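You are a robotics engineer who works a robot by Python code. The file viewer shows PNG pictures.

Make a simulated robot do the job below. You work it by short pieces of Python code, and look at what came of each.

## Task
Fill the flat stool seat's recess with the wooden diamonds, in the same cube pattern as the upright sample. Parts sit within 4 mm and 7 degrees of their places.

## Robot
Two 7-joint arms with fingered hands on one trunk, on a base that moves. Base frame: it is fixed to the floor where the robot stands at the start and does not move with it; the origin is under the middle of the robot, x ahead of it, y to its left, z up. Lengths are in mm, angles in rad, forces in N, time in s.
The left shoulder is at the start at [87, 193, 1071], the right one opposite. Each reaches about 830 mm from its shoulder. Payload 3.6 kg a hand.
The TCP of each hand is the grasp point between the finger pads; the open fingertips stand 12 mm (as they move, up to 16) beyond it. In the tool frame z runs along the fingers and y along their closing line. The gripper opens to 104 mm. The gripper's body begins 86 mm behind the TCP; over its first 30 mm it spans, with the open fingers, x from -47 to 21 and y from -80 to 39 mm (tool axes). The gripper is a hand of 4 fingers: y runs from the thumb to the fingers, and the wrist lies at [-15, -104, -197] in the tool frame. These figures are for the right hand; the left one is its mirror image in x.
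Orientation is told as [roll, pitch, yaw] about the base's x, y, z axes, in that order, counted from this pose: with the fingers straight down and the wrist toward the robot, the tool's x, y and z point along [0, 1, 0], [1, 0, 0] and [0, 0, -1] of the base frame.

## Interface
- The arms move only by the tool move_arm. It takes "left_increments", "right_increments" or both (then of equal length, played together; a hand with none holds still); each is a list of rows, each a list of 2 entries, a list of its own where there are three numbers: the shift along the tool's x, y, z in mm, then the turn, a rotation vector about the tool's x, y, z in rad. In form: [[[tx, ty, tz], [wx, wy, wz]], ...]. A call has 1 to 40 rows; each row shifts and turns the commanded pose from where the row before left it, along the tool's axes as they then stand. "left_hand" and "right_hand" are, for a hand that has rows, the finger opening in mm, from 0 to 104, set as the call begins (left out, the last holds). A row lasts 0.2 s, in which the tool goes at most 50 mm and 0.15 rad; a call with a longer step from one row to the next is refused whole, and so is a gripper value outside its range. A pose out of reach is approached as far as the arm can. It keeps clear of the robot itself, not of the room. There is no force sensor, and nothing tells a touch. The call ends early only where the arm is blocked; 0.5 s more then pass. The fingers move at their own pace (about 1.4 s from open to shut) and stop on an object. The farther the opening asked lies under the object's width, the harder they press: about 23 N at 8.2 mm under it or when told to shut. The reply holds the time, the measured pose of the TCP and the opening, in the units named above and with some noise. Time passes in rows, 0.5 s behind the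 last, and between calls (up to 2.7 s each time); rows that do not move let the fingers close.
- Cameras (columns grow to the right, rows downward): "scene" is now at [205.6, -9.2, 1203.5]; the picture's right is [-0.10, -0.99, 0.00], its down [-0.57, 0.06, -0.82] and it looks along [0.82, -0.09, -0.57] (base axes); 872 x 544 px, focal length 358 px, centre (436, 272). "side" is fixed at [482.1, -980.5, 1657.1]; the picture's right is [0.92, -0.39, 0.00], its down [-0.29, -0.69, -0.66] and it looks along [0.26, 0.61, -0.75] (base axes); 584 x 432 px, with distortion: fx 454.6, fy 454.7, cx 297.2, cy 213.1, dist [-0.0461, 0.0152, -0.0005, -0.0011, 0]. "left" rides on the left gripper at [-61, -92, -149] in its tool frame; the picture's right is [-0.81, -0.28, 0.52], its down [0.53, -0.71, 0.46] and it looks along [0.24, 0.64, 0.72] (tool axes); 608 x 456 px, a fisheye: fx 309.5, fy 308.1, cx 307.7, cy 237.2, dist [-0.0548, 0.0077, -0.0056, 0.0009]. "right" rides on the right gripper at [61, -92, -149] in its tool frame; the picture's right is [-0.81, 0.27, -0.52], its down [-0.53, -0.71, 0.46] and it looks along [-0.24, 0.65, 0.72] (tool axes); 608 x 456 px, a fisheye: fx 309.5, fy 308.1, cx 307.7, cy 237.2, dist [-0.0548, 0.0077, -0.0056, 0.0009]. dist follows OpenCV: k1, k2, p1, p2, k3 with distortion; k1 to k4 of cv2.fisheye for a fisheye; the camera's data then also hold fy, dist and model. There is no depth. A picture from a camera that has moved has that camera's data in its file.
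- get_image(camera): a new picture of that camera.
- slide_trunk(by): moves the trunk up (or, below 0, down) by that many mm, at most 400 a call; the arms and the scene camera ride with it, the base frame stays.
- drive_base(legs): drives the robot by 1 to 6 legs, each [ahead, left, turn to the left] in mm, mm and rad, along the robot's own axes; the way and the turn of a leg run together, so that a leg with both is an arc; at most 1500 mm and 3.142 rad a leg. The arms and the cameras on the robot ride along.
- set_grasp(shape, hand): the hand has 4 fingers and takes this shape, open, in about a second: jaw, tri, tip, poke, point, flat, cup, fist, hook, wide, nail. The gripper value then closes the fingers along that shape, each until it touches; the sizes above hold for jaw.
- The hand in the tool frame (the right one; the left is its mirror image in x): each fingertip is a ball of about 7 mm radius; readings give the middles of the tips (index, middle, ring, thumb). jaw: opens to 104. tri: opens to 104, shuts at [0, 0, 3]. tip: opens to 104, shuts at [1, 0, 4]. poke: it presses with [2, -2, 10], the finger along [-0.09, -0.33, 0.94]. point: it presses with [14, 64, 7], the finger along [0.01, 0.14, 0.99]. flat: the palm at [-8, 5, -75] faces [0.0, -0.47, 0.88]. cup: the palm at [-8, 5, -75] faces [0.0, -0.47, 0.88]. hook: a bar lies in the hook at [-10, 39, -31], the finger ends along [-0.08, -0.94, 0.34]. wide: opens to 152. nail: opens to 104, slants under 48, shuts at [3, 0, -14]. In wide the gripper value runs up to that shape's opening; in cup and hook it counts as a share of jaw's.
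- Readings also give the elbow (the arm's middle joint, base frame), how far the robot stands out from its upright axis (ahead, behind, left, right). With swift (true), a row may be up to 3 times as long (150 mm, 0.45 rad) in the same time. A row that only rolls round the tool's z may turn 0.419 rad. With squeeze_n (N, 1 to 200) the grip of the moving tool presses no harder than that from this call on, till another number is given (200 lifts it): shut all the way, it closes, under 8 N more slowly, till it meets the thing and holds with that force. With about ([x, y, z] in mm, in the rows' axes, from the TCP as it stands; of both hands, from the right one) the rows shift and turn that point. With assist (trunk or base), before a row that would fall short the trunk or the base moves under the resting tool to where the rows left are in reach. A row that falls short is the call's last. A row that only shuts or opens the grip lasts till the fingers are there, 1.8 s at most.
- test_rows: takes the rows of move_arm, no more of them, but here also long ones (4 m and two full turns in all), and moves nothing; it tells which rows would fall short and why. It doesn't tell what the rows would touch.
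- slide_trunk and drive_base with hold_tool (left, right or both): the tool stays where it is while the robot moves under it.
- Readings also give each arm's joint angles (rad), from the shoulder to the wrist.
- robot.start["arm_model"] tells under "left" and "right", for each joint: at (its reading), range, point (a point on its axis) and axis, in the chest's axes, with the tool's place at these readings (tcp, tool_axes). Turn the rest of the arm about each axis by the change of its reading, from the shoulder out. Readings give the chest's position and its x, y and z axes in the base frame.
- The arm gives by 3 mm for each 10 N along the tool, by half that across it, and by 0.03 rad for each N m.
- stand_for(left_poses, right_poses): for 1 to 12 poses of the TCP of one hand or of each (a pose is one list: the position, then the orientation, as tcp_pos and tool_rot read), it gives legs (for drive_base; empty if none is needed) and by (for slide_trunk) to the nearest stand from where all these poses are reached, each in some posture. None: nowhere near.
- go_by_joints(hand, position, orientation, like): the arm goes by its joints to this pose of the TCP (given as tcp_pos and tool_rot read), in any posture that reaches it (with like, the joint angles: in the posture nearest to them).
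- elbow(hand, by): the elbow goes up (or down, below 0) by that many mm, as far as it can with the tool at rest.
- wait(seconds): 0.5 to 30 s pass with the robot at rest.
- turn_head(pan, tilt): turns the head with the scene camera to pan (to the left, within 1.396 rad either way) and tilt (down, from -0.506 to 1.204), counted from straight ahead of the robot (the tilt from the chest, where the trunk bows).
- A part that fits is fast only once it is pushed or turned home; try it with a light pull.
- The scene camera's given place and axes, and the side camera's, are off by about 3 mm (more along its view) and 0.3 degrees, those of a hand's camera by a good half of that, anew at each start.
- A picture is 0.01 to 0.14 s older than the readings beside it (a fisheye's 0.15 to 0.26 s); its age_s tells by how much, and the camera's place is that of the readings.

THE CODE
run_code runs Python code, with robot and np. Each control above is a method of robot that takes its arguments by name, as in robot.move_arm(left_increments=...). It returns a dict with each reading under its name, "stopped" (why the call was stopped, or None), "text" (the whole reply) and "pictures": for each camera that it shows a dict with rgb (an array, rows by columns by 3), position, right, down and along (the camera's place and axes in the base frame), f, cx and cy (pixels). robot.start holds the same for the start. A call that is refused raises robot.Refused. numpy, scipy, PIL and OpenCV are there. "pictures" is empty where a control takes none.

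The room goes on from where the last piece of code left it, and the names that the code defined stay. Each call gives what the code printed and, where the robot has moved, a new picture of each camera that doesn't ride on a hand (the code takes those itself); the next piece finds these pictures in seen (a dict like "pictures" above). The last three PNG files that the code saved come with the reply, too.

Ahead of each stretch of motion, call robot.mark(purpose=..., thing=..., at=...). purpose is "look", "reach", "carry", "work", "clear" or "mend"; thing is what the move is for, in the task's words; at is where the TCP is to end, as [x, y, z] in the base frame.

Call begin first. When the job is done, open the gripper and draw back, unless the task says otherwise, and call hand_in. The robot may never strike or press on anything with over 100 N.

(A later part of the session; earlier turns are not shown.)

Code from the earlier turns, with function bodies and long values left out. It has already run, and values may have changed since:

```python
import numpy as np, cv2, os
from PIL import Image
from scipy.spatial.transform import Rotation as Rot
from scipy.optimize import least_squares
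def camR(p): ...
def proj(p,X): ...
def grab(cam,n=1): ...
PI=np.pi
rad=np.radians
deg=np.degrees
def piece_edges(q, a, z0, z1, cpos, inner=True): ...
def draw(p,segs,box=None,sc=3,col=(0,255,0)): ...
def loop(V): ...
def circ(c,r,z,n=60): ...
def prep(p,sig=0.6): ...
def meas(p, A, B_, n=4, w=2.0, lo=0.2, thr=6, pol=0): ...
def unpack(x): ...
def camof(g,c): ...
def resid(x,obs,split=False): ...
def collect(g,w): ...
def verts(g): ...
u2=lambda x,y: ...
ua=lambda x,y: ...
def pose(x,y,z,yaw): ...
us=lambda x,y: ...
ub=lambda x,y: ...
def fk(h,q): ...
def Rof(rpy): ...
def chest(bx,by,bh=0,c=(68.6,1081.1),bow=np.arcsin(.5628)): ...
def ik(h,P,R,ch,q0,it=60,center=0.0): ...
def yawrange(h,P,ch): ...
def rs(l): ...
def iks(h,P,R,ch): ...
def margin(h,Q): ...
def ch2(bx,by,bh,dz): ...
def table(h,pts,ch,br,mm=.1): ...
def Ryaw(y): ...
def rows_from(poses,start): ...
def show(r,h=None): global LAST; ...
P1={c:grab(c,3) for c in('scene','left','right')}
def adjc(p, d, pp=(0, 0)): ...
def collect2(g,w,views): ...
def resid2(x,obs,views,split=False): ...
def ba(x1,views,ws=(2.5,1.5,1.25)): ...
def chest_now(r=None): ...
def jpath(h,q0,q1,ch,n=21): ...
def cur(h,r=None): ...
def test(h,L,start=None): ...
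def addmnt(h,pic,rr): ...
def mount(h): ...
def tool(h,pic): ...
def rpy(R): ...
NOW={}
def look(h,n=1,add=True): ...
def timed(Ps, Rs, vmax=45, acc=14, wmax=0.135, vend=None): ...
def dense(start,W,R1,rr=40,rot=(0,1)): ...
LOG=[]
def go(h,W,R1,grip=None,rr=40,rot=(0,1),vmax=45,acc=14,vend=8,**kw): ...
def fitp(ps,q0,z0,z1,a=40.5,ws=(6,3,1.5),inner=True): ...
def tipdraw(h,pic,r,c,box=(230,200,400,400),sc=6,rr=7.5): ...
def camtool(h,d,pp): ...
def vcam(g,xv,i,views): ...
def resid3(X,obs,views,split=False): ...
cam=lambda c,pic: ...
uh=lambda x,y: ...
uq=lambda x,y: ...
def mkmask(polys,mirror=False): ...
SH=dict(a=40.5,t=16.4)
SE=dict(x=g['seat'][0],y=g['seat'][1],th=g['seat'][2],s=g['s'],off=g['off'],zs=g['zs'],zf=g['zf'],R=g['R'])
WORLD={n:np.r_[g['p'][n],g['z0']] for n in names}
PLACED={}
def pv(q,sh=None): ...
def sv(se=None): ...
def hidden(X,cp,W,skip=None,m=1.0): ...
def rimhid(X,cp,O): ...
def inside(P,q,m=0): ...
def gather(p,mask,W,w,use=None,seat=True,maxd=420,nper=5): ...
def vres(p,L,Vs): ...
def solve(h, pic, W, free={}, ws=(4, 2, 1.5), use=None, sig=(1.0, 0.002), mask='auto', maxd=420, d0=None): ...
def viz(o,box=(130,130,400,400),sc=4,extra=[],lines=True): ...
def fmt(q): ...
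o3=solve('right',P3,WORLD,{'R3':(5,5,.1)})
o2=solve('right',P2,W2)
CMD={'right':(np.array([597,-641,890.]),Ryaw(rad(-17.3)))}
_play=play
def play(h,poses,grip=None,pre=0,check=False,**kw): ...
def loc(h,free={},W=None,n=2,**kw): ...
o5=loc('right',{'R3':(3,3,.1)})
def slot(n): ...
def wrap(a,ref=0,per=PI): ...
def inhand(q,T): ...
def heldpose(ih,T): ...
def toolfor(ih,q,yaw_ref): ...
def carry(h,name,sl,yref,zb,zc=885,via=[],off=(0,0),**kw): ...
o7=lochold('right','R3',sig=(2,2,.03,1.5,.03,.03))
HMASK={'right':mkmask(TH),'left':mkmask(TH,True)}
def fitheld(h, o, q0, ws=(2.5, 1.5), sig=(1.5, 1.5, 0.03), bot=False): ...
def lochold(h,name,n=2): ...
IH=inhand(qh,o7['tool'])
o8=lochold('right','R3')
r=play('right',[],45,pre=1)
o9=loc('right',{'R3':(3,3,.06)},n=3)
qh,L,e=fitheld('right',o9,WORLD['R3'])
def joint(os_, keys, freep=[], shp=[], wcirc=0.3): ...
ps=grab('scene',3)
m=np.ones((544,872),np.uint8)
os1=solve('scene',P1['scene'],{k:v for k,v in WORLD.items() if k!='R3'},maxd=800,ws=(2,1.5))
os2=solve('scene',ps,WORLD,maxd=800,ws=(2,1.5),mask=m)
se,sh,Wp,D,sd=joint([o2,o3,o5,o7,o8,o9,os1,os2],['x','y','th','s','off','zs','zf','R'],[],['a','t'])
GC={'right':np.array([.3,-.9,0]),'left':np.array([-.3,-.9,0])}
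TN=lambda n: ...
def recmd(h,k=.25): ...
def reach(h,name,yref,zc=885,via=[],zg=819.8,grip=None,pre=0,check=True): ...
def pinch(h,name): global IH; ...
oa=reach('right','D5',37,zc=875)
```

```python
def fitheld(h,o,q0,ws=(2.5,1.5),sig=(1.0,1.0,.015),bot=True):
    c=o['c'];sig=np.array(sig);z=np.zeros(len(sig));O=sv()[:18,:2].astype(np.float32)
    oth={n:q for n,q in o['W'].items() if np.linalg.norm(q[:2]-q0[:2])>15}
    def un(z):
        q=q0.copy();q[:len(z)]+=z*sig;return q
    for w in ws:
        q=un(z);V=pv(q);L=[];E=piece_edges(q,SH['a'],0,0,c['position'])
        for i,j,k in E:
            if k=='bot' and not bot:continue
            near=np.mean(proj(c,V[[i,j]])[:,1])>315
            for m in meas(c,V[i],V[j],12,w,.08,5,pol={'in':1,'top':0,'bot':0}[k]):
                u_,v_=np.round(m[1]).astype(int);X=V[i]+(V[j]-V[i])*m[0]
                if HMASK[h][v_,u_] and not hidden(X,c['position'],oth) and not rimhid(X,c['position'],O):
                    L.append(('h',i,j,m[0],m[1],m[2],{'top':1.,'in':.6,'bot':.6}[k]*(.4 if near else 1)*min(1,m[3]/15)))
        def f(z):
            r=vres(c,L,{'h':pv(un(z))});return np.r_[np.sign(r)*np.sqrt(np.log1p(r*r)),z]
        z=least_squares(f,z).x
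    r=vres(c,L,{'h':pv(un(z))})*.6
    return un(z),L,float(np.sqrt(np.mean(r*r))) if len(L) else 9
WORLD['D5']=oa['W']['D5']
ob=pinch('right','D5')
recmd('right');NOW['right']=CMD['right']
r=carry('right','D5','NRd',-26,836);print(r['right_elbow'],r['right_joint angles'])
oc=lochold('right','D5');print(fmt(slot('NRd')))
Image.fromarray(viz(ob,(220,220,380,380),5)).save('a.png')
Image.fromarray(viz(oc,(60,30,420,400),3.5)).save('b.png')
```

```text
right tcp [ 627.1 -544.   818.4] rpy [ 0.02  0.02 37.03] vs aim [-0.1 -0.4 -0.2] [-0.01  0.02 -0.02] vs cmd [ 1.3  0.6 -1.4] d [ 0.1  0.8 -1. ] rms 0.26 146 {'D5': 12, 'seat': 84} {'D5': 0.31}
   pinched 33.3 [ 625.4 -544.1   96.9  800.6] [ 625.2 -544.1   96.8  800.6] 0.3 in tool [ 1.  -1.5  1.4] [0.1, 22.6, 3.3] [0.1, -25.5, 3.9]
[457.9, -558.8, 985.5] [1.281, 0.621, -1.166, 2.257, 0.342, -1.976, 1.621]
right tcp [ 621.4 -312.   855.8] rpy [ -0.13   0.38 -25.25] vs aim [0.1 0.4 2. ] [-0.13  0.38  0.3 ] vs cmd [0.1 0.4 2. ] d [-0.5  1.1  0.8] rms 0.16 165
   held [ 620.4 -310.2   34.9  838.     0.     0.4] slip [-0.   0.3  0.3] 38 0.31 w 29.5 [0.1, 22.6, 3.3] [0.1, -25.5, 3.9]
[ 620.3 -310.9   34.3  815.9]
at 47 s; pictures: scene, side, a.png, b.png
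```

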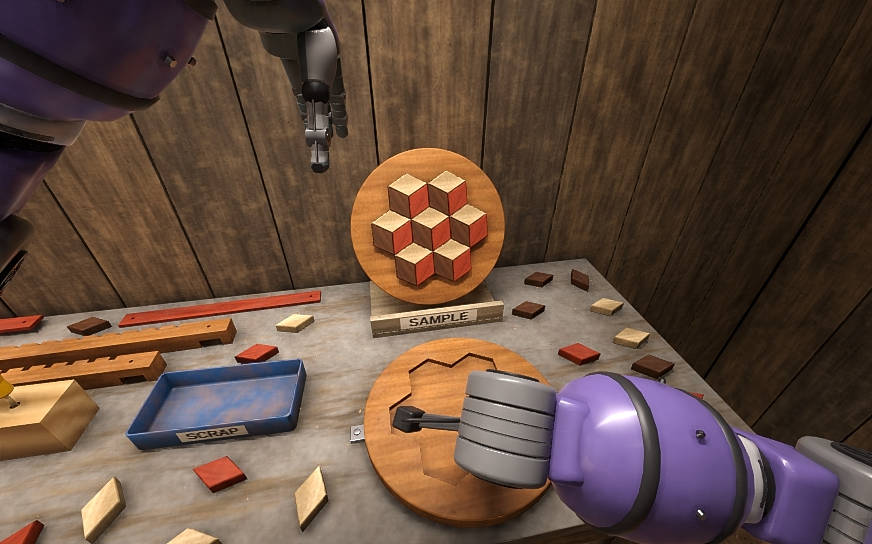

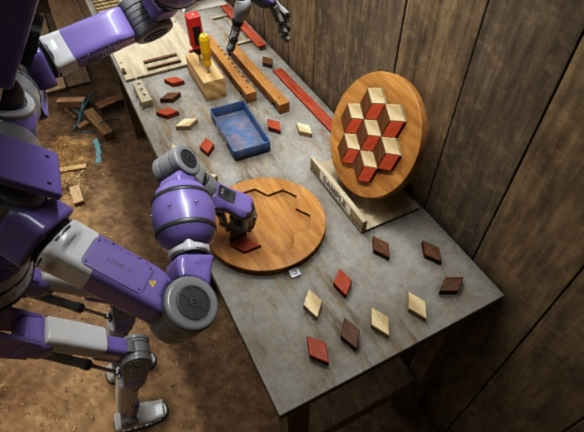

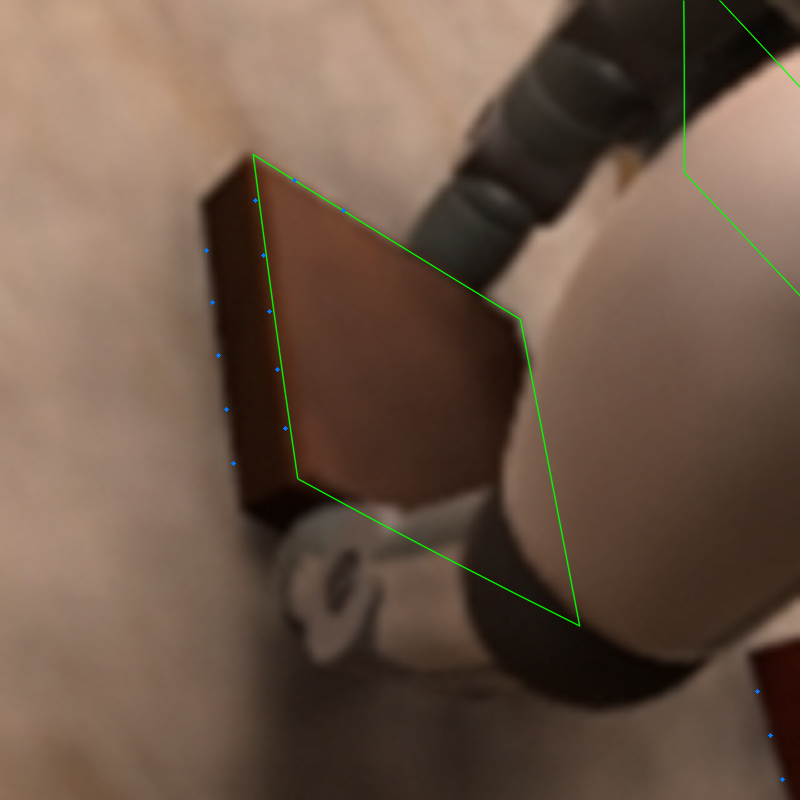

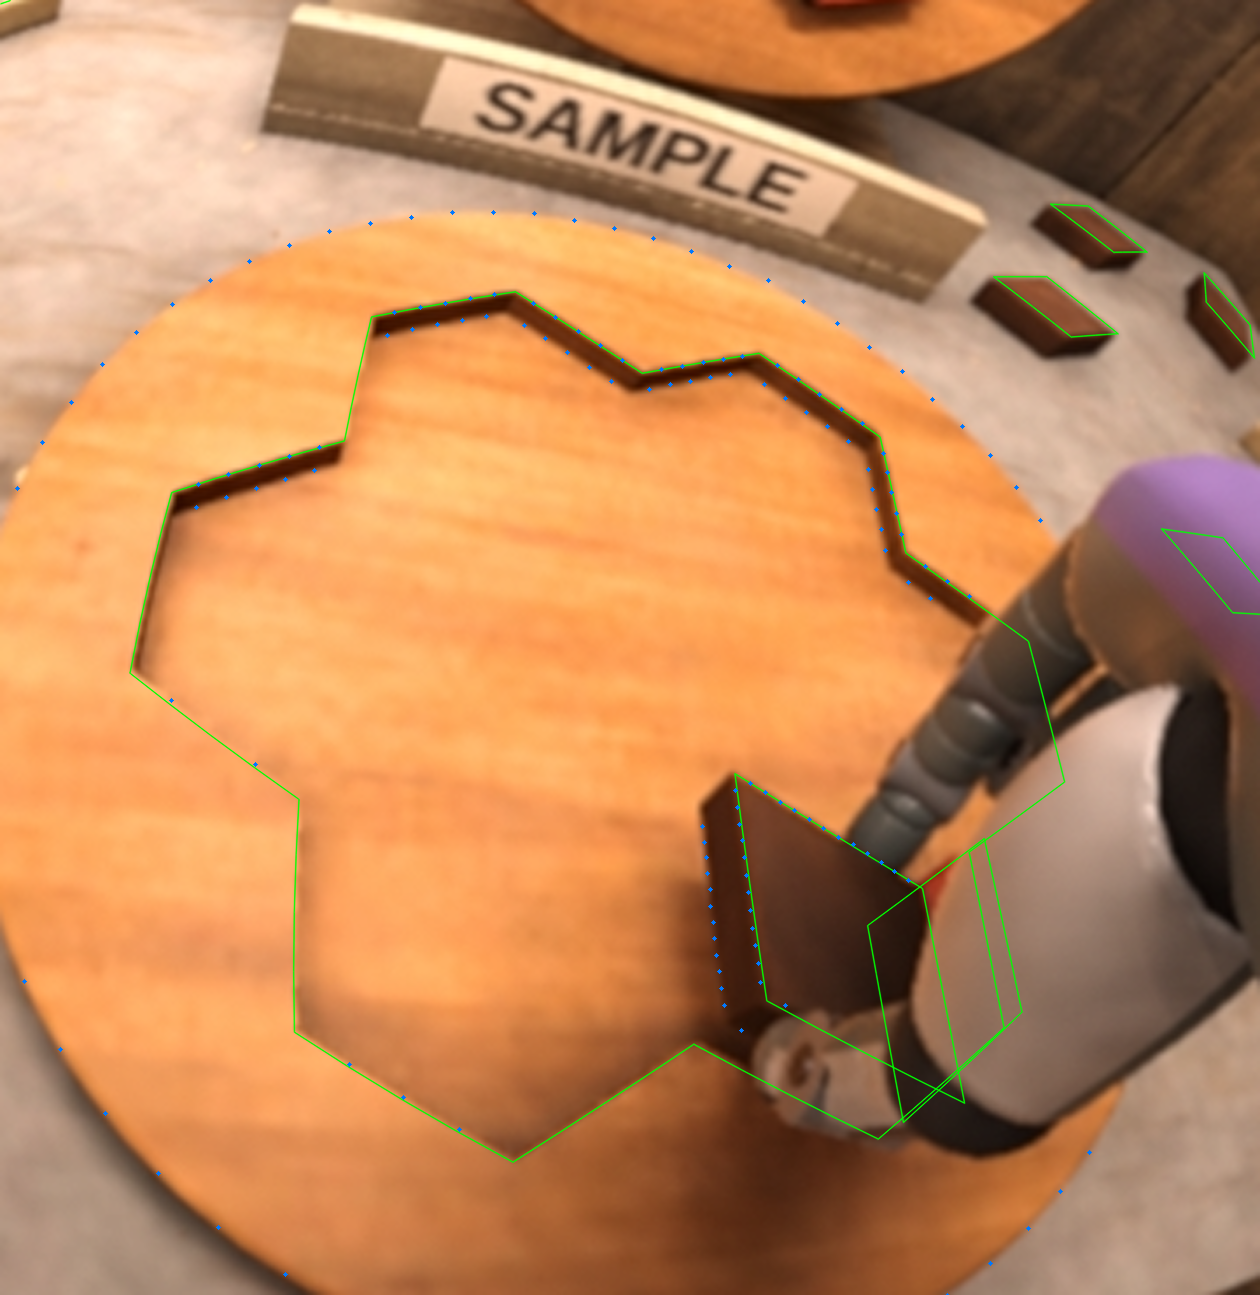

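```python
def lower(h,o,sl,zb,off=(0,0),k=(.6,.6,.4),yref=None):
    global IH
    IH=o['ih'];q=slot(sl).copy();q[3]=zb;q[:2]+=off;y0=rpy(o['tool'][1])[2]
    P,y=toolfor(IH,q,y0)
    Pc,Rc=CMD[h];Pm,Rm=o['tool']
    NOW[h]=(Pc+np.array(k)*(Pm-Pc),Rot.from_rotvec(.6*Rot.from_matrix(Rm@Rc.T).as_rotvec()).as_matrix()@Rc)
    P0_=NOW[h][0];dz=P0_[2]-P[2]
    W=[(P[0],P[1],P0_[2]-min(3,dz*.5)),P]
    return go(h,W,y,rr=1.5,rot=(0,.35),vmax=6,acc=3,vend=2)
r=lower('right',oc,'NRd',817.6);print(r['right_joint angles'])
od=lochold('right','D5');print(fmt(slot('NRd')))
Image.fromarray(viz(od,(180,180,400,380),5)).save('a.png')
```

```text
[1.264, 0.632, -1.211, 2.234, 0.304, -1.93, 1.655]
right tcp [ 620.7 -313.2  836.4] rpy [  0.16  -0.03 -25.6 ] vs aim [-0.6 -0.6  1. ] [ 0.16 -0.03  0.22] vs cmd [-0.6 -0.4  1.8] d [-1.2  0.7 -1.6] rms 0.17 163
   held [ 619.9 -311.5   34.6  818.6    0.1   -0.1] slip [ 0.2 -0.   0.1] 36 0.33 w 29.5 [0.1, 22.6, 3.3] [0.1, -25.5, 3.9]
[ 620.3 -310.9   34.3  815.9]
at 49 s; pictures: scene, side, a.png
```

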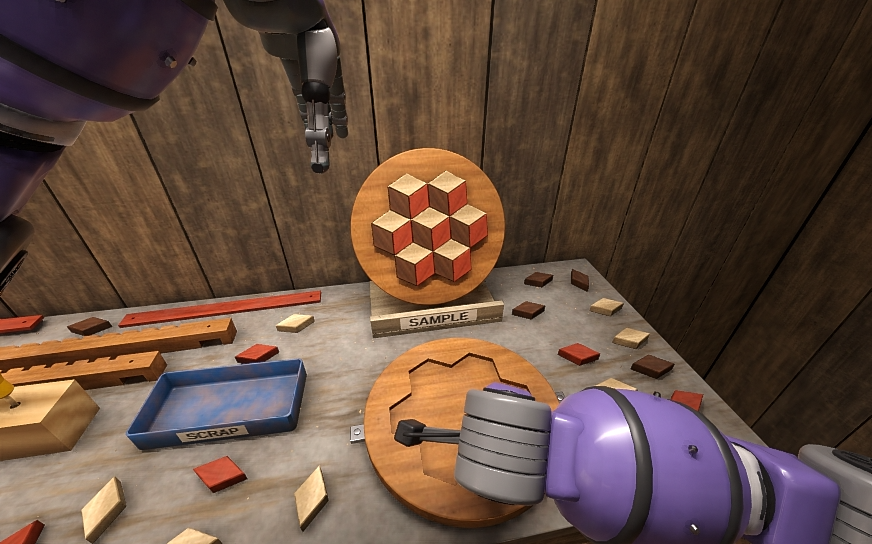

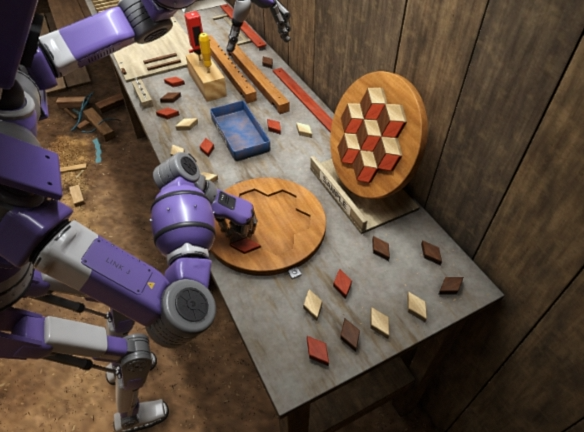

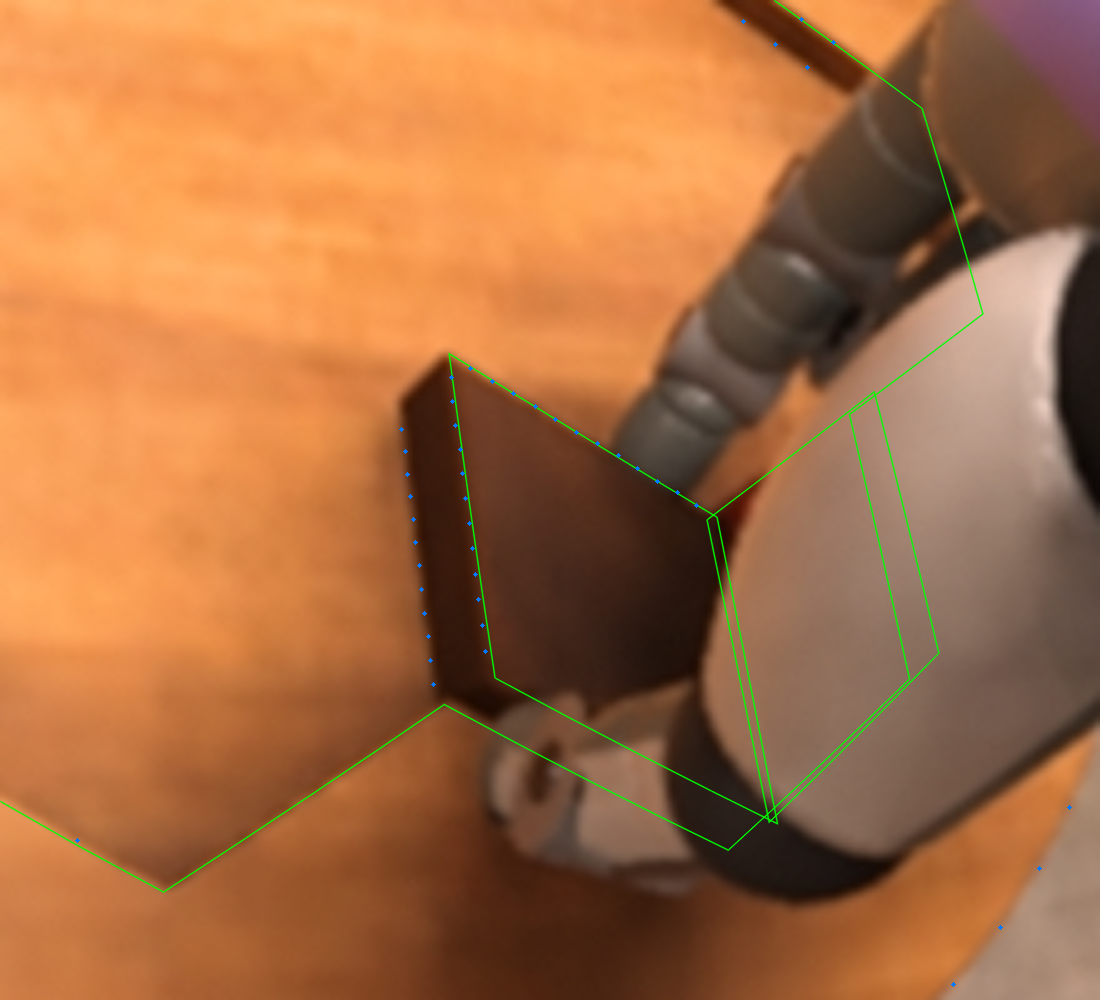

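```python
VIEWS=[]
def release(h,name,sl,o,w=44):
    P=NOW[h][0];robot.mark(purpose='clear',thing=TN(name),at=[round(float(P[0]),1),round(float(P[1]),1),875.])
    r=play(h,[],w,pre=1)
    WORLD[name]=np.r_[o['held'][:3],SE['zf']];PLACED[name]=sl
    o2=loc(h,{name:(1.5,1.5,.03)},n=3);qh,L,e=fitheld(h,o2,WORLD[name],sig=(1.5,1.5,.03));o2['L']=[l for l in o2['L'] if l[0]!=name]+[(name,)+l[1:] for l in L]
    o2['W'][name]=qh;WORLD[name]=qh;VIEWS.append(o2);s=slot(sl)
    print('   released',name,sl,fmt(qh),round(e,2),'err',np.round(qh[:2]-s[:2],1),round(deg(wrap(qh[2]-s[2])),1),'moved',np.round(qh[:2]-o['held'][:2],1))
    return o2
VIEWS+=[o7,o9,oc]
oe=release('right','D5','NRd',od)
Image.fromarray(viz(oe,(180,180,400,380),4)).save('a.png')
oa=reach('right','R2',-18,zc=875)
Image.fromarray(viz(oa,(130,130,400,400),3)).save('b.png')
ih=inhand(oa['W']['R2'],oa['tool'])[0]
def okgrip(o,name):
    ih=inhand(o['W'][name],o['tool'])[0]
    return abs(ih[0])<4 and abs(ih[1]+.9)<3.5 and .3<ih[2]<4.2 and o['prms'][name]<.55 and o['cnt'][name]>=8
if okgrip(oa,'R2'):
    WORLD['R2']=oa['W']['R2'];ob=pinch('right','R2')
```

```text
right tcp [ 621.8 -313.2  835.9] rpy [  0.22  -0.05 -25.82] vs aim [ 1.1  0.  -0.5] [ 0.06 -0.03 -0.22] vs cmd [ 0.5 -0.3  1.3] d [-0.9 -0.4 -0.7] rms 0.18 138 {'D5': 10, 'seat': 128} {'D5': 0.32}
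   released D5 NRd [ 622.  -311.7   34.1  815.9] 0.31 err [ 1.7 -0.9] -0.2 moved [ 2.1 -0.2]
right tcp [ 676.4 -637.3  821.8] rpy [  0.08   0.22 -18.15] vs aim [ 2.4 -1.6  2. ] [ 0.08  0.22 -0.06] vs cmd [ 2.4 -1.6  2. ] d [ 2.2 -0.3  1.2] rms 0.27 194 {'R2': 14, 'seat': 9} {'R2': 0.22}
   piece [ 673.2 -634.6  102.7  800.6] map [ 673.3 -635.1  101.9  800.6] in tool [ 1.5 -3.9  4.8] elbow [307.8, -701.6, 1113.5] [1.079, 1.412, -0.956, 1.827, 0.773, -0.829, 1.019]
at 54 s; pictures: scene, side, a.png, b.png
```

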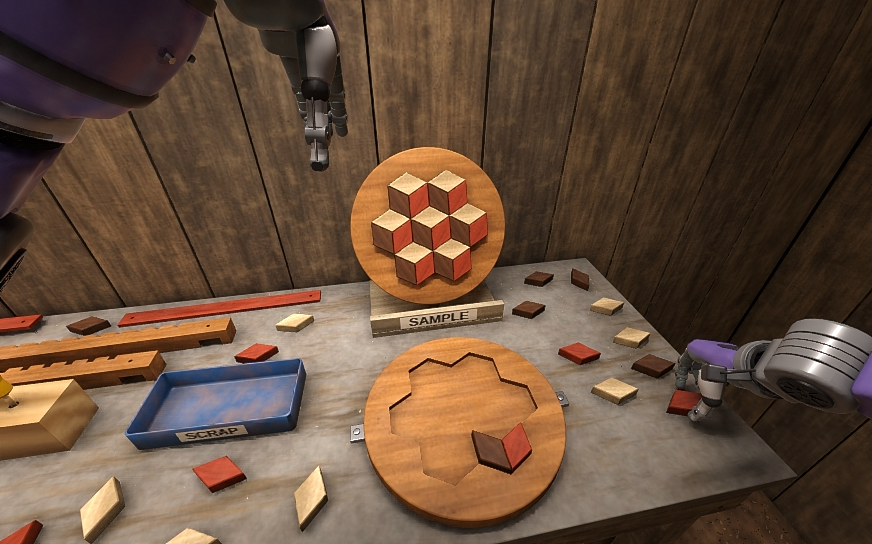

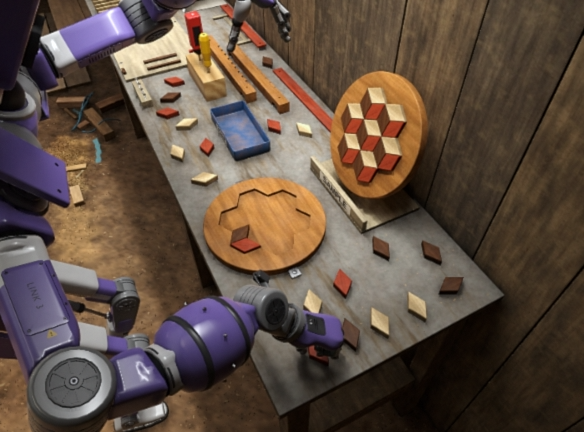

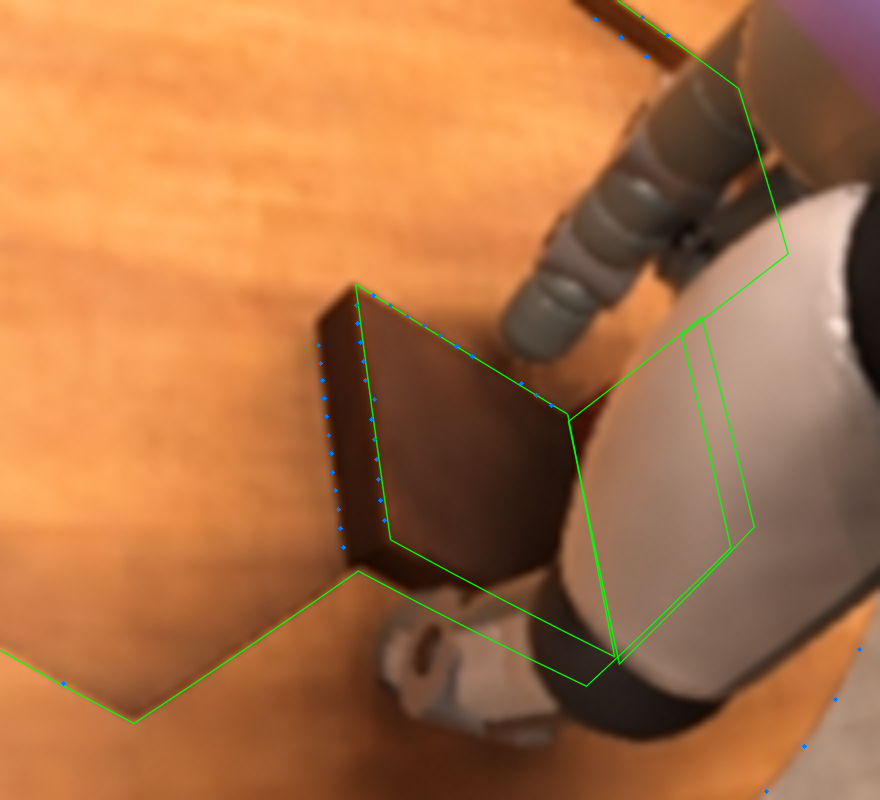

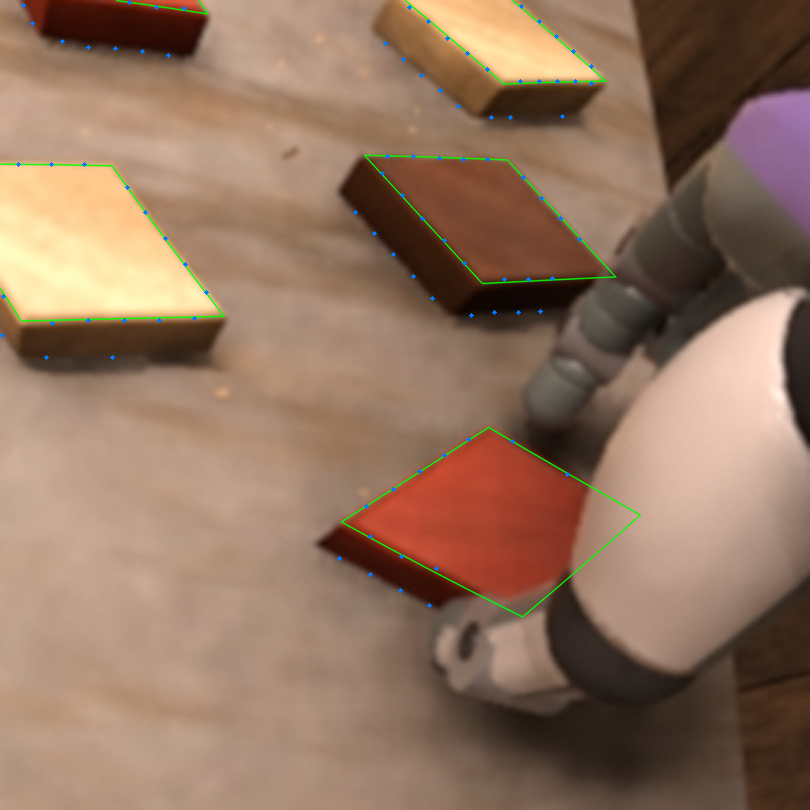

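```python
for k in range(3):
    o=loc('right',{'R2':(3,3,.08)},n=1);print(o['pic']['position'],o['pic']['age_s'],inhand(o['W']['R2'],o['tool'])[0])
for r in LOG: print(r['time_s'],r['chest position'],r['chest axes'][0],r['robot x, y, heading'],r['left_tcp_pos'],r['right_tcp_pos'])
ps=grab('scene',3);m=np.ones((544,872),np.uint8);m[330:440,670:]=0
os3=solve('scene',ps,WORLD,{'D5':(2,2,.03),'R3':(2,2,.03)},maxd=800,ws=(2,1.5),mask=m);print(os3['d'],[fmt(os3['W'][n]) for n in PLACED],[fmt(WORLD[n]) for n in PLACED])
Image.fromarray(viz(os3,(410,400,550,500),9,lines=False)).save('a.png')
```

```text
right tcp [ 676.5 -637.2  821.8] rpy [  0.08   0.23 -18.15] vs aim [0.1 0.1 0. ] [-0.    0.01 -0.  ] vs cmd [ 2.5 -1.6  2. ] d [ 2.2 -0.3  1.2] rms 0.27 194 {'R2': 14, 'seat': 9} {'R2': 0.26}
[ 606.7 -550.7  970.3] 0.208 [ 1.40066776 -3.97894163  4.84248488]
right tcp [ 676.6 -637.2  821.8] rpy [  0.08   0.22 -18.14] vs aim [ 0.1  0.  -0. ] [ 0.   -0.01  0.  ] vs cmd [ 2.6 -1.6  2. ] d [ 2.1 -0.3  1.2] rms 0.29 194 {'R2': 14, 'seat': 9} {'R2': 0.27}
[ 606.7 -550.7  970.3] 0.208 [ 1.35244059 -4.09470288  4.80103955]
right tcp [ 676.7 -637.2  821.8] rpy [  0.07   0.23 -18.14] vs aim [0.1 0.1 0. ] [-0.    0.01 -0.  ] vs cmd [ 2.7 -1.5  2. ] d [ 2.2 -0.3  1.2] rms 0.27 194 {'R2': 14, 'seat': 9} {'R2': 0.26}
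[ 606.7 -550.7  970.3] 0.208 [ 1.2362153  -4.13151714  4.8104943 ]
27.5 [240.0, -202.4, 1175.7] [0.8805, -0.0014, -0.474] [190.6, -202.8, 0.0] [751.6, -147.2, 1199.6] [595.9, -641.7, 833.6]
28.7 [238.7, -202.9, 1175.4] [0.881, -0.0014, -0.4732] [190.6, -202.8, 0.0] [751.6, -147.2, 1199.4] [606.6, -593.4, 850.5]
31.4 [238.7, -202.9, 1175.4] [0.8809, -0.0013, -0.4732] [190.6, -202.8, 0.0] [751.6, -147.2, 1199.6] [606.8, -594.0, 838.0]
32.7 [238.7, -203.0, 1175.4] [0.8809, -0.0013, -0.4732] [190.6, -202.8, 0.0] [751.6, -147.2, 1199.6] [606.7, -597.4, 819.7]
33.8 [238.7, -203.0, 1175.4] [0.8809, -0.0013, -0.4732] [190.6, -202.8, 0.0] [751.6, -147.2, 1199.5] [606.7, -597.2, 819.8]
37.1 [238.5, -203.0, 1177.8] [0.8816, -0.0013, -0.472] [190.7, -202.8, 0.0] [751.6, -147.1, 1199.5] [623.1, -348.8, 846.1]
38.5 [238.5, -203.0, 1177.8] [0.8816, -0.0014, -0.472] [190.6, -202.8, 0.0] [751.6, -147.1, 1199.6] [626.3, -350.0, 837.3]
40.0 [238.5, -203.0, 1177.8] [0.8816, -0.0013, -0.472] [190.6, -202.8, 0.0] [751.6, -147.1, 1199.5] [626.4, -350.0, 837.5]
42.9 [238.5, -203.0, 1177.8] [0.8816, -0.0014, -0.4719] [190.6, -202.8, 0.0] [751.6, -147.1, 1199.6] [627.2, -545.2, 818.4]
44.0 [238.5, -203.1, 1177.8] [0.8816, -0.0013, -0.472] [190.6, -202.8, 0.0] [751.6, -147.2, 1199.5] [627.2, -545.4, 818.6]
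47.4 [240.0, -202.8, 1176.5] [0.8809, -0.0013, -0.4734] [190.6, -202.8, 0.0] [751.6, -147.2, 1199.6] [621.6, -313.6, 854.1]
48.7 [239.6, -202.7, 1176.8] [0.8811, -0.0014, -0.4728] [190.6, -202.8, 0.0] [751.2, -147.1, 1199.8] [622.7, -312.9, 837.4]
50.2 [240.1, -202.9, 1176.7] [0.8809, -0.0013, -0.4733] [190.7, -202.8, 0.0] [751.7, -147.3, 1199.5] [621.9, -314.2, 836.8]
53.5 [240.5, -202.8, 1175.5] [0.8799, -0.0014, -0.4752] [190.7, -202.8, 0.0] [751.6, -147.2, 1199.6] [676.5, -636.1, 820.4]
[ 0.32074867  0.00516894 -0.16963105  0.00019193 -0.00015039  0.00007999] [array([ 625.1, -348.6,  154.3,  815.9]), array([ 622.5, -311.7,   33.6,  815.9])] [array([ 623.6, -346.8,  155.2,  815.9]), array([ 622. , -311.7,   34.1,  815.9])]
at 54 s; pictures: a.png
```

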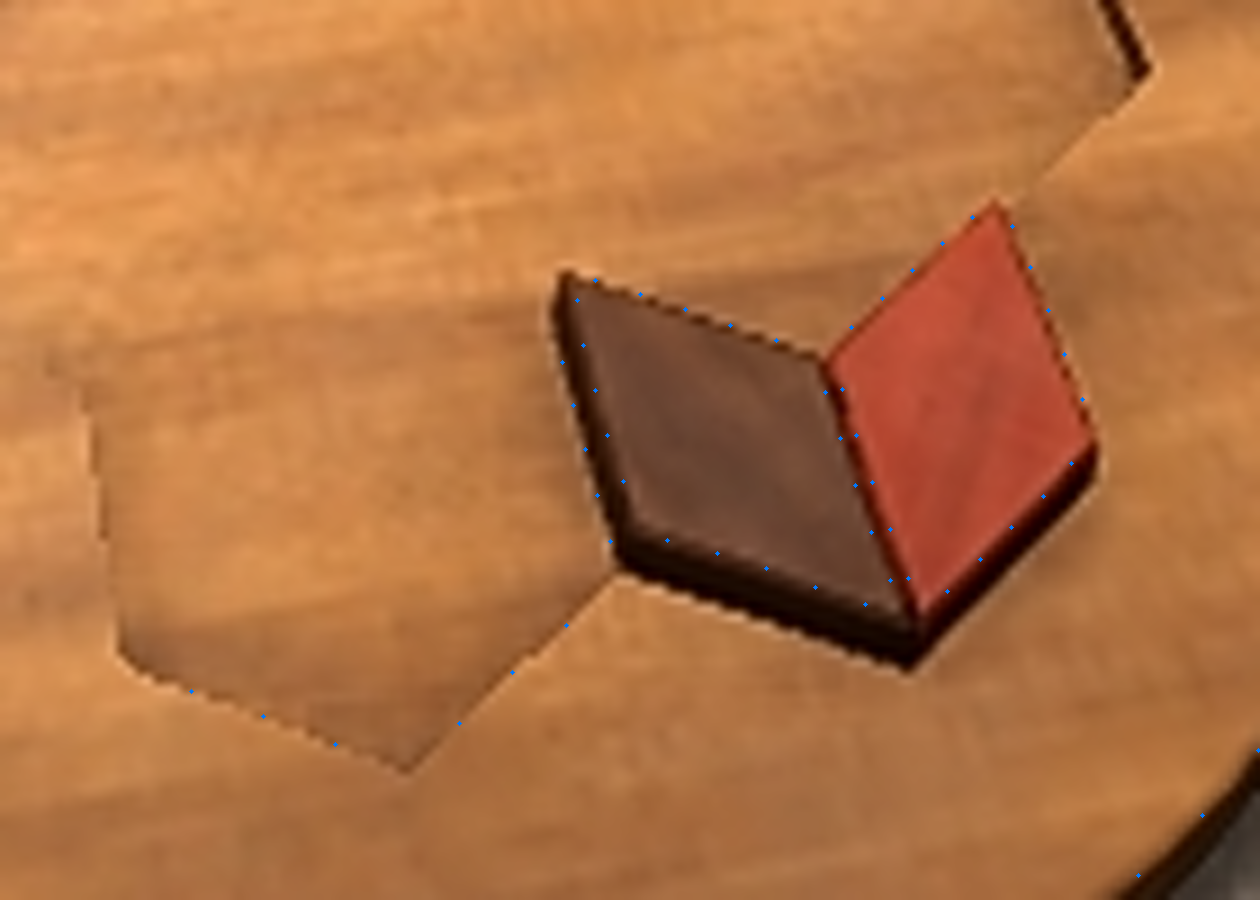

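```python
# exact chain of the commanded pose, tied to the room by a rigid fit to what the pictures show
CH={'right':CMD['right']};PAIRS={'right':[],'left':[]};TF={'right':(np.eye(3),np.zeros(3)),'left':(np.eye(3),np.zeros(3))}
def setcmd(h):
    R,t=TF[h];CMD[h]=(R@CH[h][0]+t,R@CH[h][1])
def play(h,poses,grip=None,pre=0,check=False,**kw):
    rows=rows_from(poses,NOW[h]);ok=False
    if check:
        t=robot.test_rows(**{h+'_increments':rows})['text'].split('\n')[0]
        if 'every row' not in t: raise RuntimeError(t)
    try: r=_play(h,poses,grip,pre,False,**kw)
    finally:
        P,R=CH[h]
        for a,b in rows:P=P+R@np.array(a);R=R@Rot.from_rotvec(b).as_matrix()
        CH[h]=(P,R);setcmd(h)
    return r
def recmd(h,k=None):
    if PAIRS[h] and np.linalg.norm(PAIRS[h][-1][0][0]-CH[h][0])<.5:PAIRS[h].pop()
    PAIRS[h].append((CH[h],NOW[h]));c0=np.array([680,-350,830.]);pr=PAIRS[h][-14:]
    def un(z):
        R=Rot.from_rotvec(z[3:]*.003).as_matrix();return R,c0-R@c0+z[:3]*1.5
    def f(z):
        R,t=un(z);r=[z*.8]
        for (Pc,Rc),(Pm,Rm) in pr:r+=[(R@Pc+t-Pm)/1.2,Rot.from_matrix(R@Rc@Rm.T).as_rotvec()/.0035]
        return np.concatenate(r)
    TF[h]=un(least_squares(f,np.zeros(6)).x);setcmd(h)
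def regrip(h,name,o,zg=820.0):
    q=o['W'][name];y=min([wrap(q[2]+s*PI/3,rpy(o['tool'][1])[2]) for s in(1,-1)],key=lambda a:abs(a-rpy(o['tool'][1])[2]))
    NOW[h]=o['tool'];P=np.r_[q[:2],zg]-Ryaw(y)@GC[h];WORLD[name]=q
    return go(h,[P],y,vmax=5,acc=4,vend=3)
WORLD['R3'][:3]=[624.6,-348.4,rad(154.6)]
recmd('right')
regrip('right','R2',o)
ob=pinch('right','R2')
recmd('right');NOW['right']=CMD['right']
r=carry('right','R2','NLr',34,836,off=(-.5,.3));print(r['right_elbow'],r['right_joint angles'])
oc=lochold('right','R2');print(fmt(slot('NLr')))
Image.fromarray(viz(oc,(130,130,420,400),4)).save('b.png')
```

```text
right tcp [ 671.1 -633.2  817.2] rpy [  0.04   0.19 -17.31] vs aim [-2.8  2.  -2.8] [0.04 0.19 0.07] vs cmd [-2.1  1.6 -2.1] d [-0.3 -0.3 -1. ] rms 0.26 186 {'R2': 6, 'seat': 11} {'R2': 0.07}
   pinched 31.1 [ 674.3 -639.7  103.4  800.6] [ 674.4 -639.8  103.7  800.6] 0.21 in tool [-5.3  5.   0.2] [-0.3, 21.8, 4.1] [-0.3, -25.8, 2.8]
[423.7, -610.1, 1010.4] [1.262, 0.834, -1.133, 2.286, 0.63, -1.257, 0.731]
right tcp [ 608.9 -270.8  851.2] rpy [-0.24 -0.04 33.51] vs aim [-1.   1.8 -1.5] [-0.24 -0.04  0.08] vs cmd [-1.   1.8 -1.5] d [0.2 0.6 1. ] rms 0.26 216
   held [ 616.2 -272.7  154.2  834.5   -0.1   -0.3] slip [ 0.1 -0.3 -0.2] 18 0.49 w 30.3 [-0.3, 21.8, 4.1] [0.1, -25.8, 4.0]
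[ 617.6 -274.6  -25.7  815.9]
at 59 s; pictures: scene, side, b.png
```

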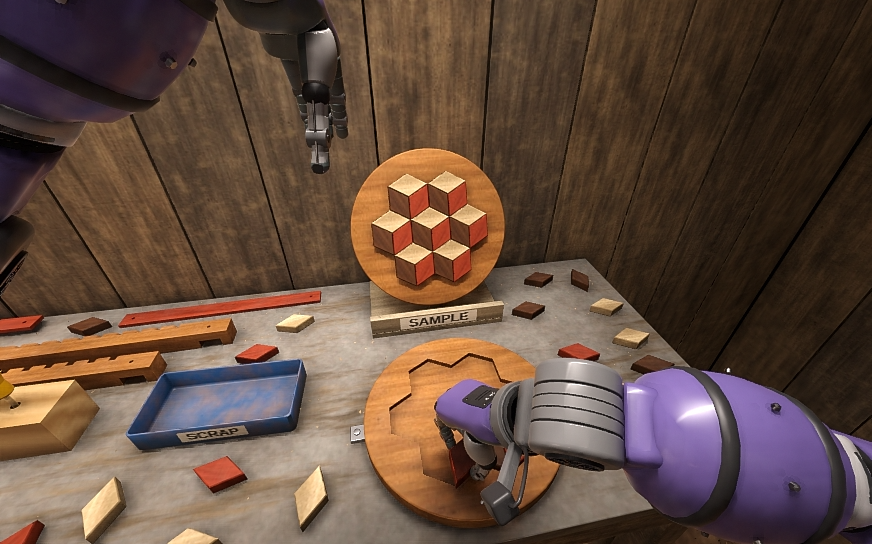

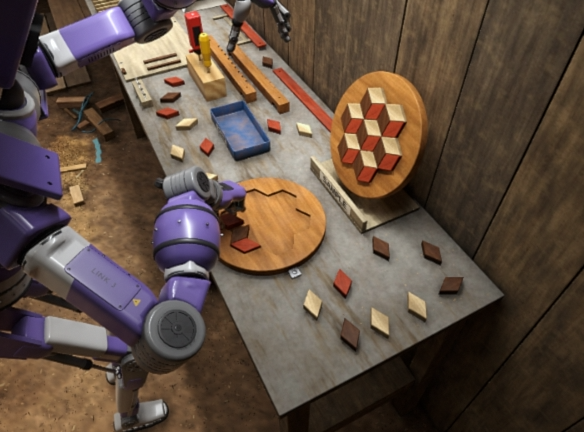

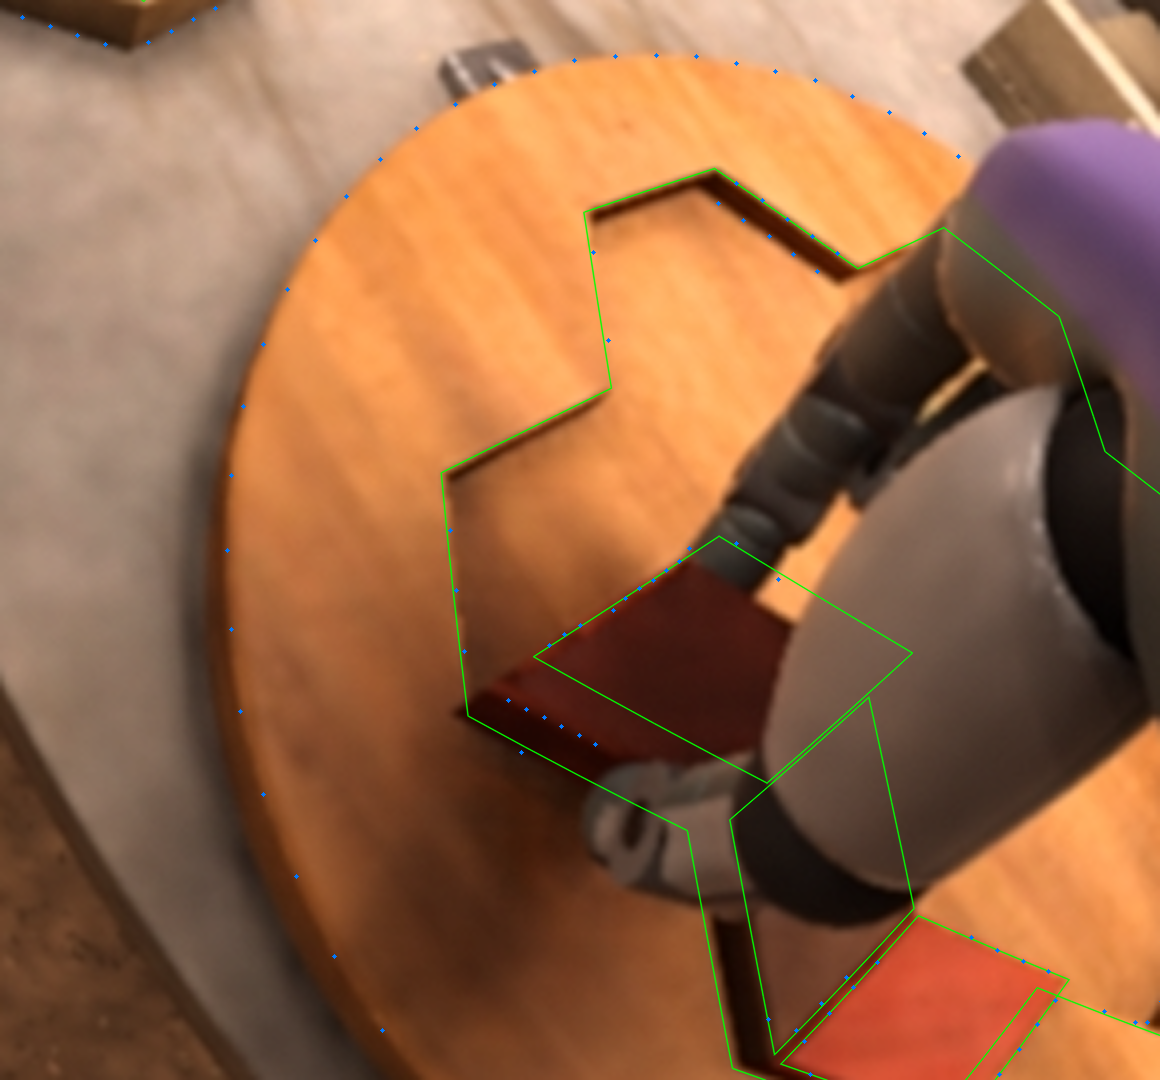

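```python
def ihguess(h,T,q):
    # where a diamond lying at q ends up when the fingers close
    d=(np.r_[q[:2],0]-np.r_[T[0][:2],0])@T[1];q=q.copy();q[:2]+=(T[1]@np.array([0,GC[h][1]-.2-d[1],0]))[:2];return q
q0=ihguess('right',ob['tool'],o['W']['R2']);qh,L,e=fitheld('right',ob,q0,ws=(3,2,1.5),sig=(2,2,.03));print(fmt(q0),fmt(qh),len(L),e)
IH=inhand(qh,ob['tool']);print(IH[0])
_go=go
def go(h,W,R1,grip=None,rr=40,rot=(0,1),vmax=45,acc=14,vend=8,rest=2,**kw):
    ps=timed(*dense(NOW[h],W,R1,rr,rot),vmax=vmax,acc=acc,vend=vend)
    return play(h,ps+[ps[-1]]*rest,grip,**kw)
PAIRS['right']=[PAIRS['right'][1]];print(PAIRS['right'][0][1][0]-PAIRS['right'][0][0][0])
N_=NOW['right'];C_=CH['right'];CH['right'],NOW['right']=PAIRS['right'][0];recmd('right');CH['right']=C_;setcmd('right');print(CMD['right'][0],N_[0])
NOW['right']=CMD['right']
q=slot('NLr');q[3]=834.5;q[:2]+=(-.5,.3);P,y=toolfor(IH,q,rad(34));print(P,deg(y))
r=go('right',[P],y,vmax=6,acc=4,vend=3)
oc=lochold('right','R2');print(fmt(slot('NLr')),r['right_tcp_pos'])
Image.fromarray(viz(oc,(130,130,420,400),4)).save('b.png')
```

```text
[ 669.8 -633.6  102.6  800.6] [ 668.9 -634.   103.4  800.6] 29 0.11711689727332675
[-1.45290858 -1.91781928  0.21400329]
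[-0.13240765  0.55296287 -0.75484266]
[ 608.83727453 -271.85626569  851.60026684] [ 608.94102788 -270.79024883  851.15867279]
[ 617.88610169 -271.99219504  851.16400329] 33.545704857973924
right tcp [ 618.  -270.9  849.4] rpy [-0.22 -0.04 33.51] vs aim [ 0.1  1.1 -1.7] [-0.22 -0.04 -0.03] vs cmd [ 0.1  1.1 -1.7] d [-1.3  0.8 -2.1] rms 0.25 229
   held [ 617.3 -273.4  154.2  832.8   -0.1   -0.3] slip [ 0.1 -0.2 -0.1] 27 0.29 w 30.3 [-0.3, 21.8, 4.1] [0.1, -25.8, 4.0]
[ 617.6 -274.6  -25.7  815.9] [617.2, -271.8, 851.4]
at 60 s; pictures: scene, side, b.png
```

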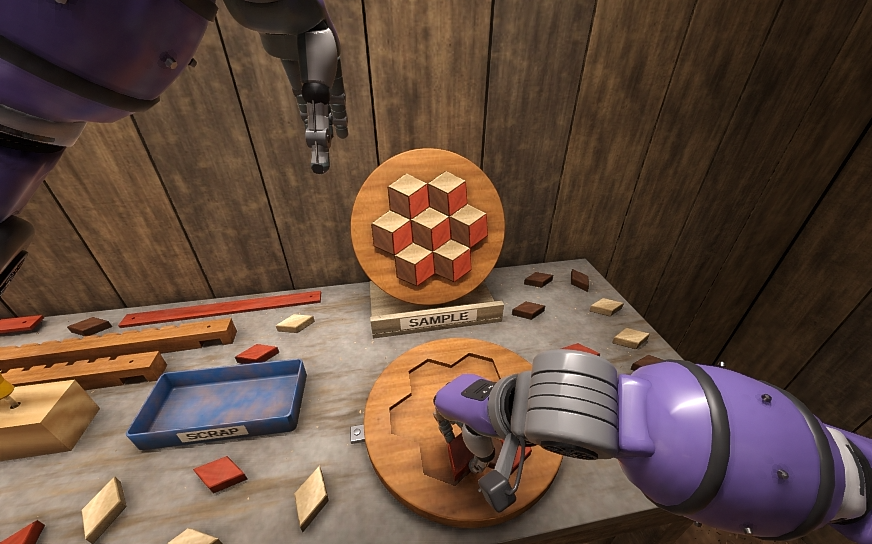

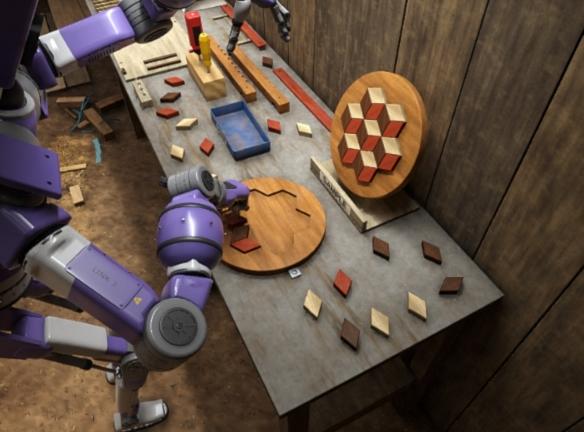

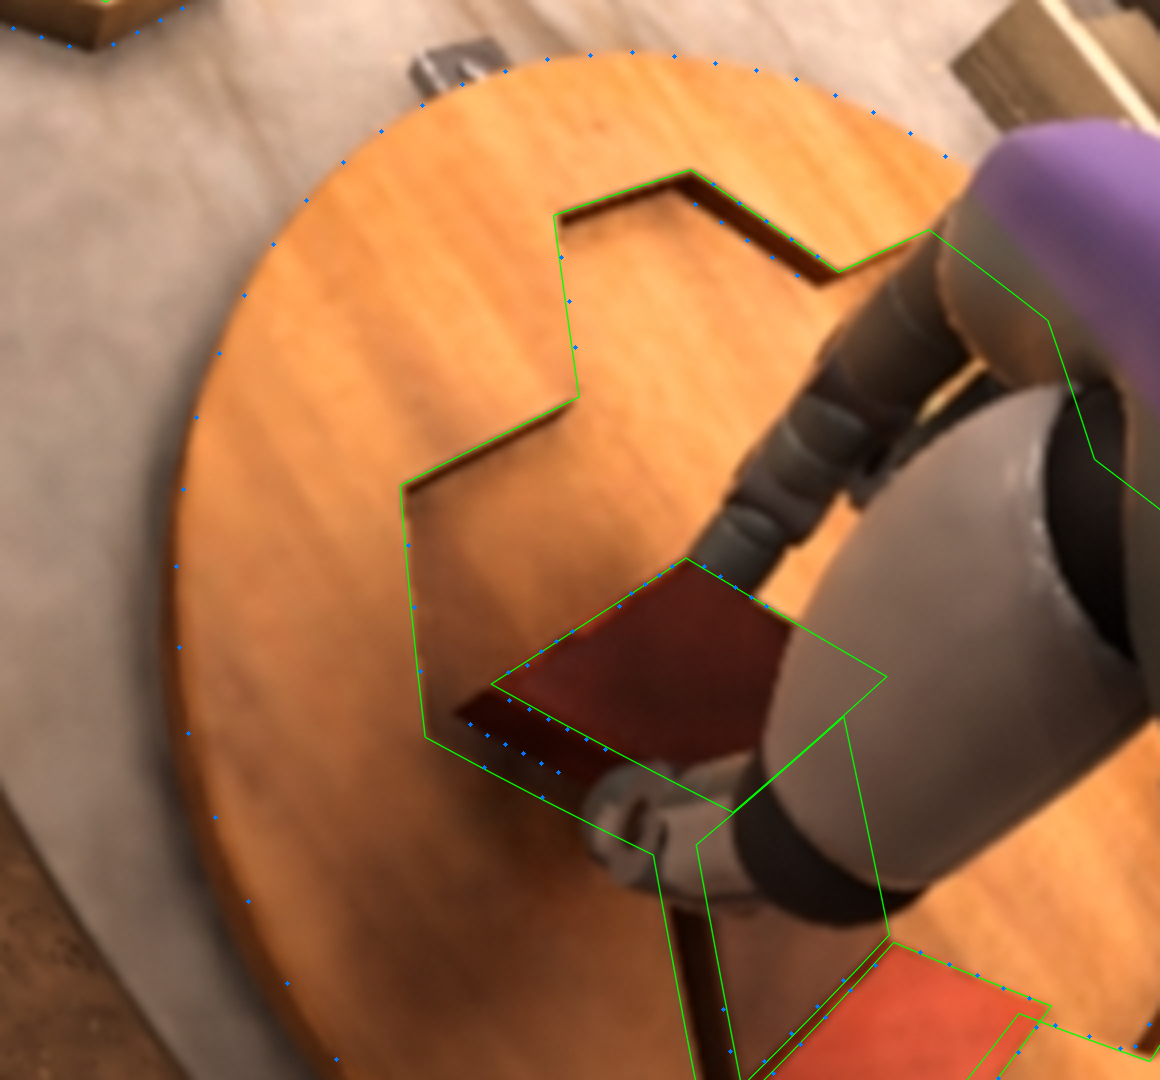

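```python
def lower(h,o,sl,zb,off=(0,0),k=(.8,.8,.8),via=None):
    global IH
    IH=o['ih'];q=slot(sl).copy();q[3]=zb;q[:2]+=off;y0=rpy(o['tool'][1])[2]
    P,y=toolfor(IH,q,y0)
    Pc,Rc=CMD[h];Pm,Rm=o['tool']
    NOW[h]=(Pc+np.array(k)*(Pm-Pc),Rot.from_rotvec(.7*Rot.from_matrix(Rm@Rc.T).as_rotvec()).as_matrix()@Rc)
    P0_=NOW[h][0];dz=P0_[2]-P[2];v=np.zeros(2) if via is None else np.array(via)-off
    W=[(P[0]+v[0],P[1]+v[1],P0_[2]-min(2,dz*.3))]+([] if via is None else [(P[0]+v[0],P[1]+v[1],P[2]+1.5)])+[P]
    return go(h,W,y,rr=1.5,rot=(0,.35),vmax=6,acc=3,vend=2,rest=1)
NOW['right']=oc['tool'];recmd('right')
r=lower('right',oc,'NLr',818.6,off=(-.7,-.2))
od=lochold('right','R2');print(fmt(slot('NLr')),r['right_tcp_pos'])
s=slot('NLr')
if np.linalg.norm(od['held'][:2]-s[:2])<1.8 and od['held'][3]<821:
    oe=release('right','R2','NLr',od)
    Image.fromarray(viz(oe,(130,130,420,400),4)).save('b.png')
```

```text
right tcp [ 618.3 -272.3  835.9] rpy [-0.18 -0.05 33.46] vs aim [ 0.7 -0.   0.6] [-0.18 -0.05 -0.16] vs cmd [0.7 0.4 0. ] d [ 0.8  1.4 -1.2] rms 0.29 216
   held [ 617.5 -274.7  154.1  819.2   -0.    -0.3] slip [-0.1  0.1 -0.1] 24 0.4 w 30.3 [-0.3, 21.8, 4.1] [0.1, -25.8, 4.0]
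[ 617.6 -274.6  -25.7  815.9] [618.5, -273.6, 837.4]
right tcp [ 619.  -271.8  835.7] rpy [-0.18  0.03 33.92] vs aim [ 0.7  0.5 -0.2] [-0.    0.08  0.47] vs cmd [ 1.5  0.9 -0.1] d [-0.2  1.3 -2.2] rms 0.25 210 {'R2': 8, 'seat': 76} {'R2': 0.11}
   released R2 NLr [ 618.6 -273.4  153.7  815.9] 0.14 err [1.  1.1] -0.6 moved [1.1 1.2]
at 63 s; pictures: scene, side, b.png
```

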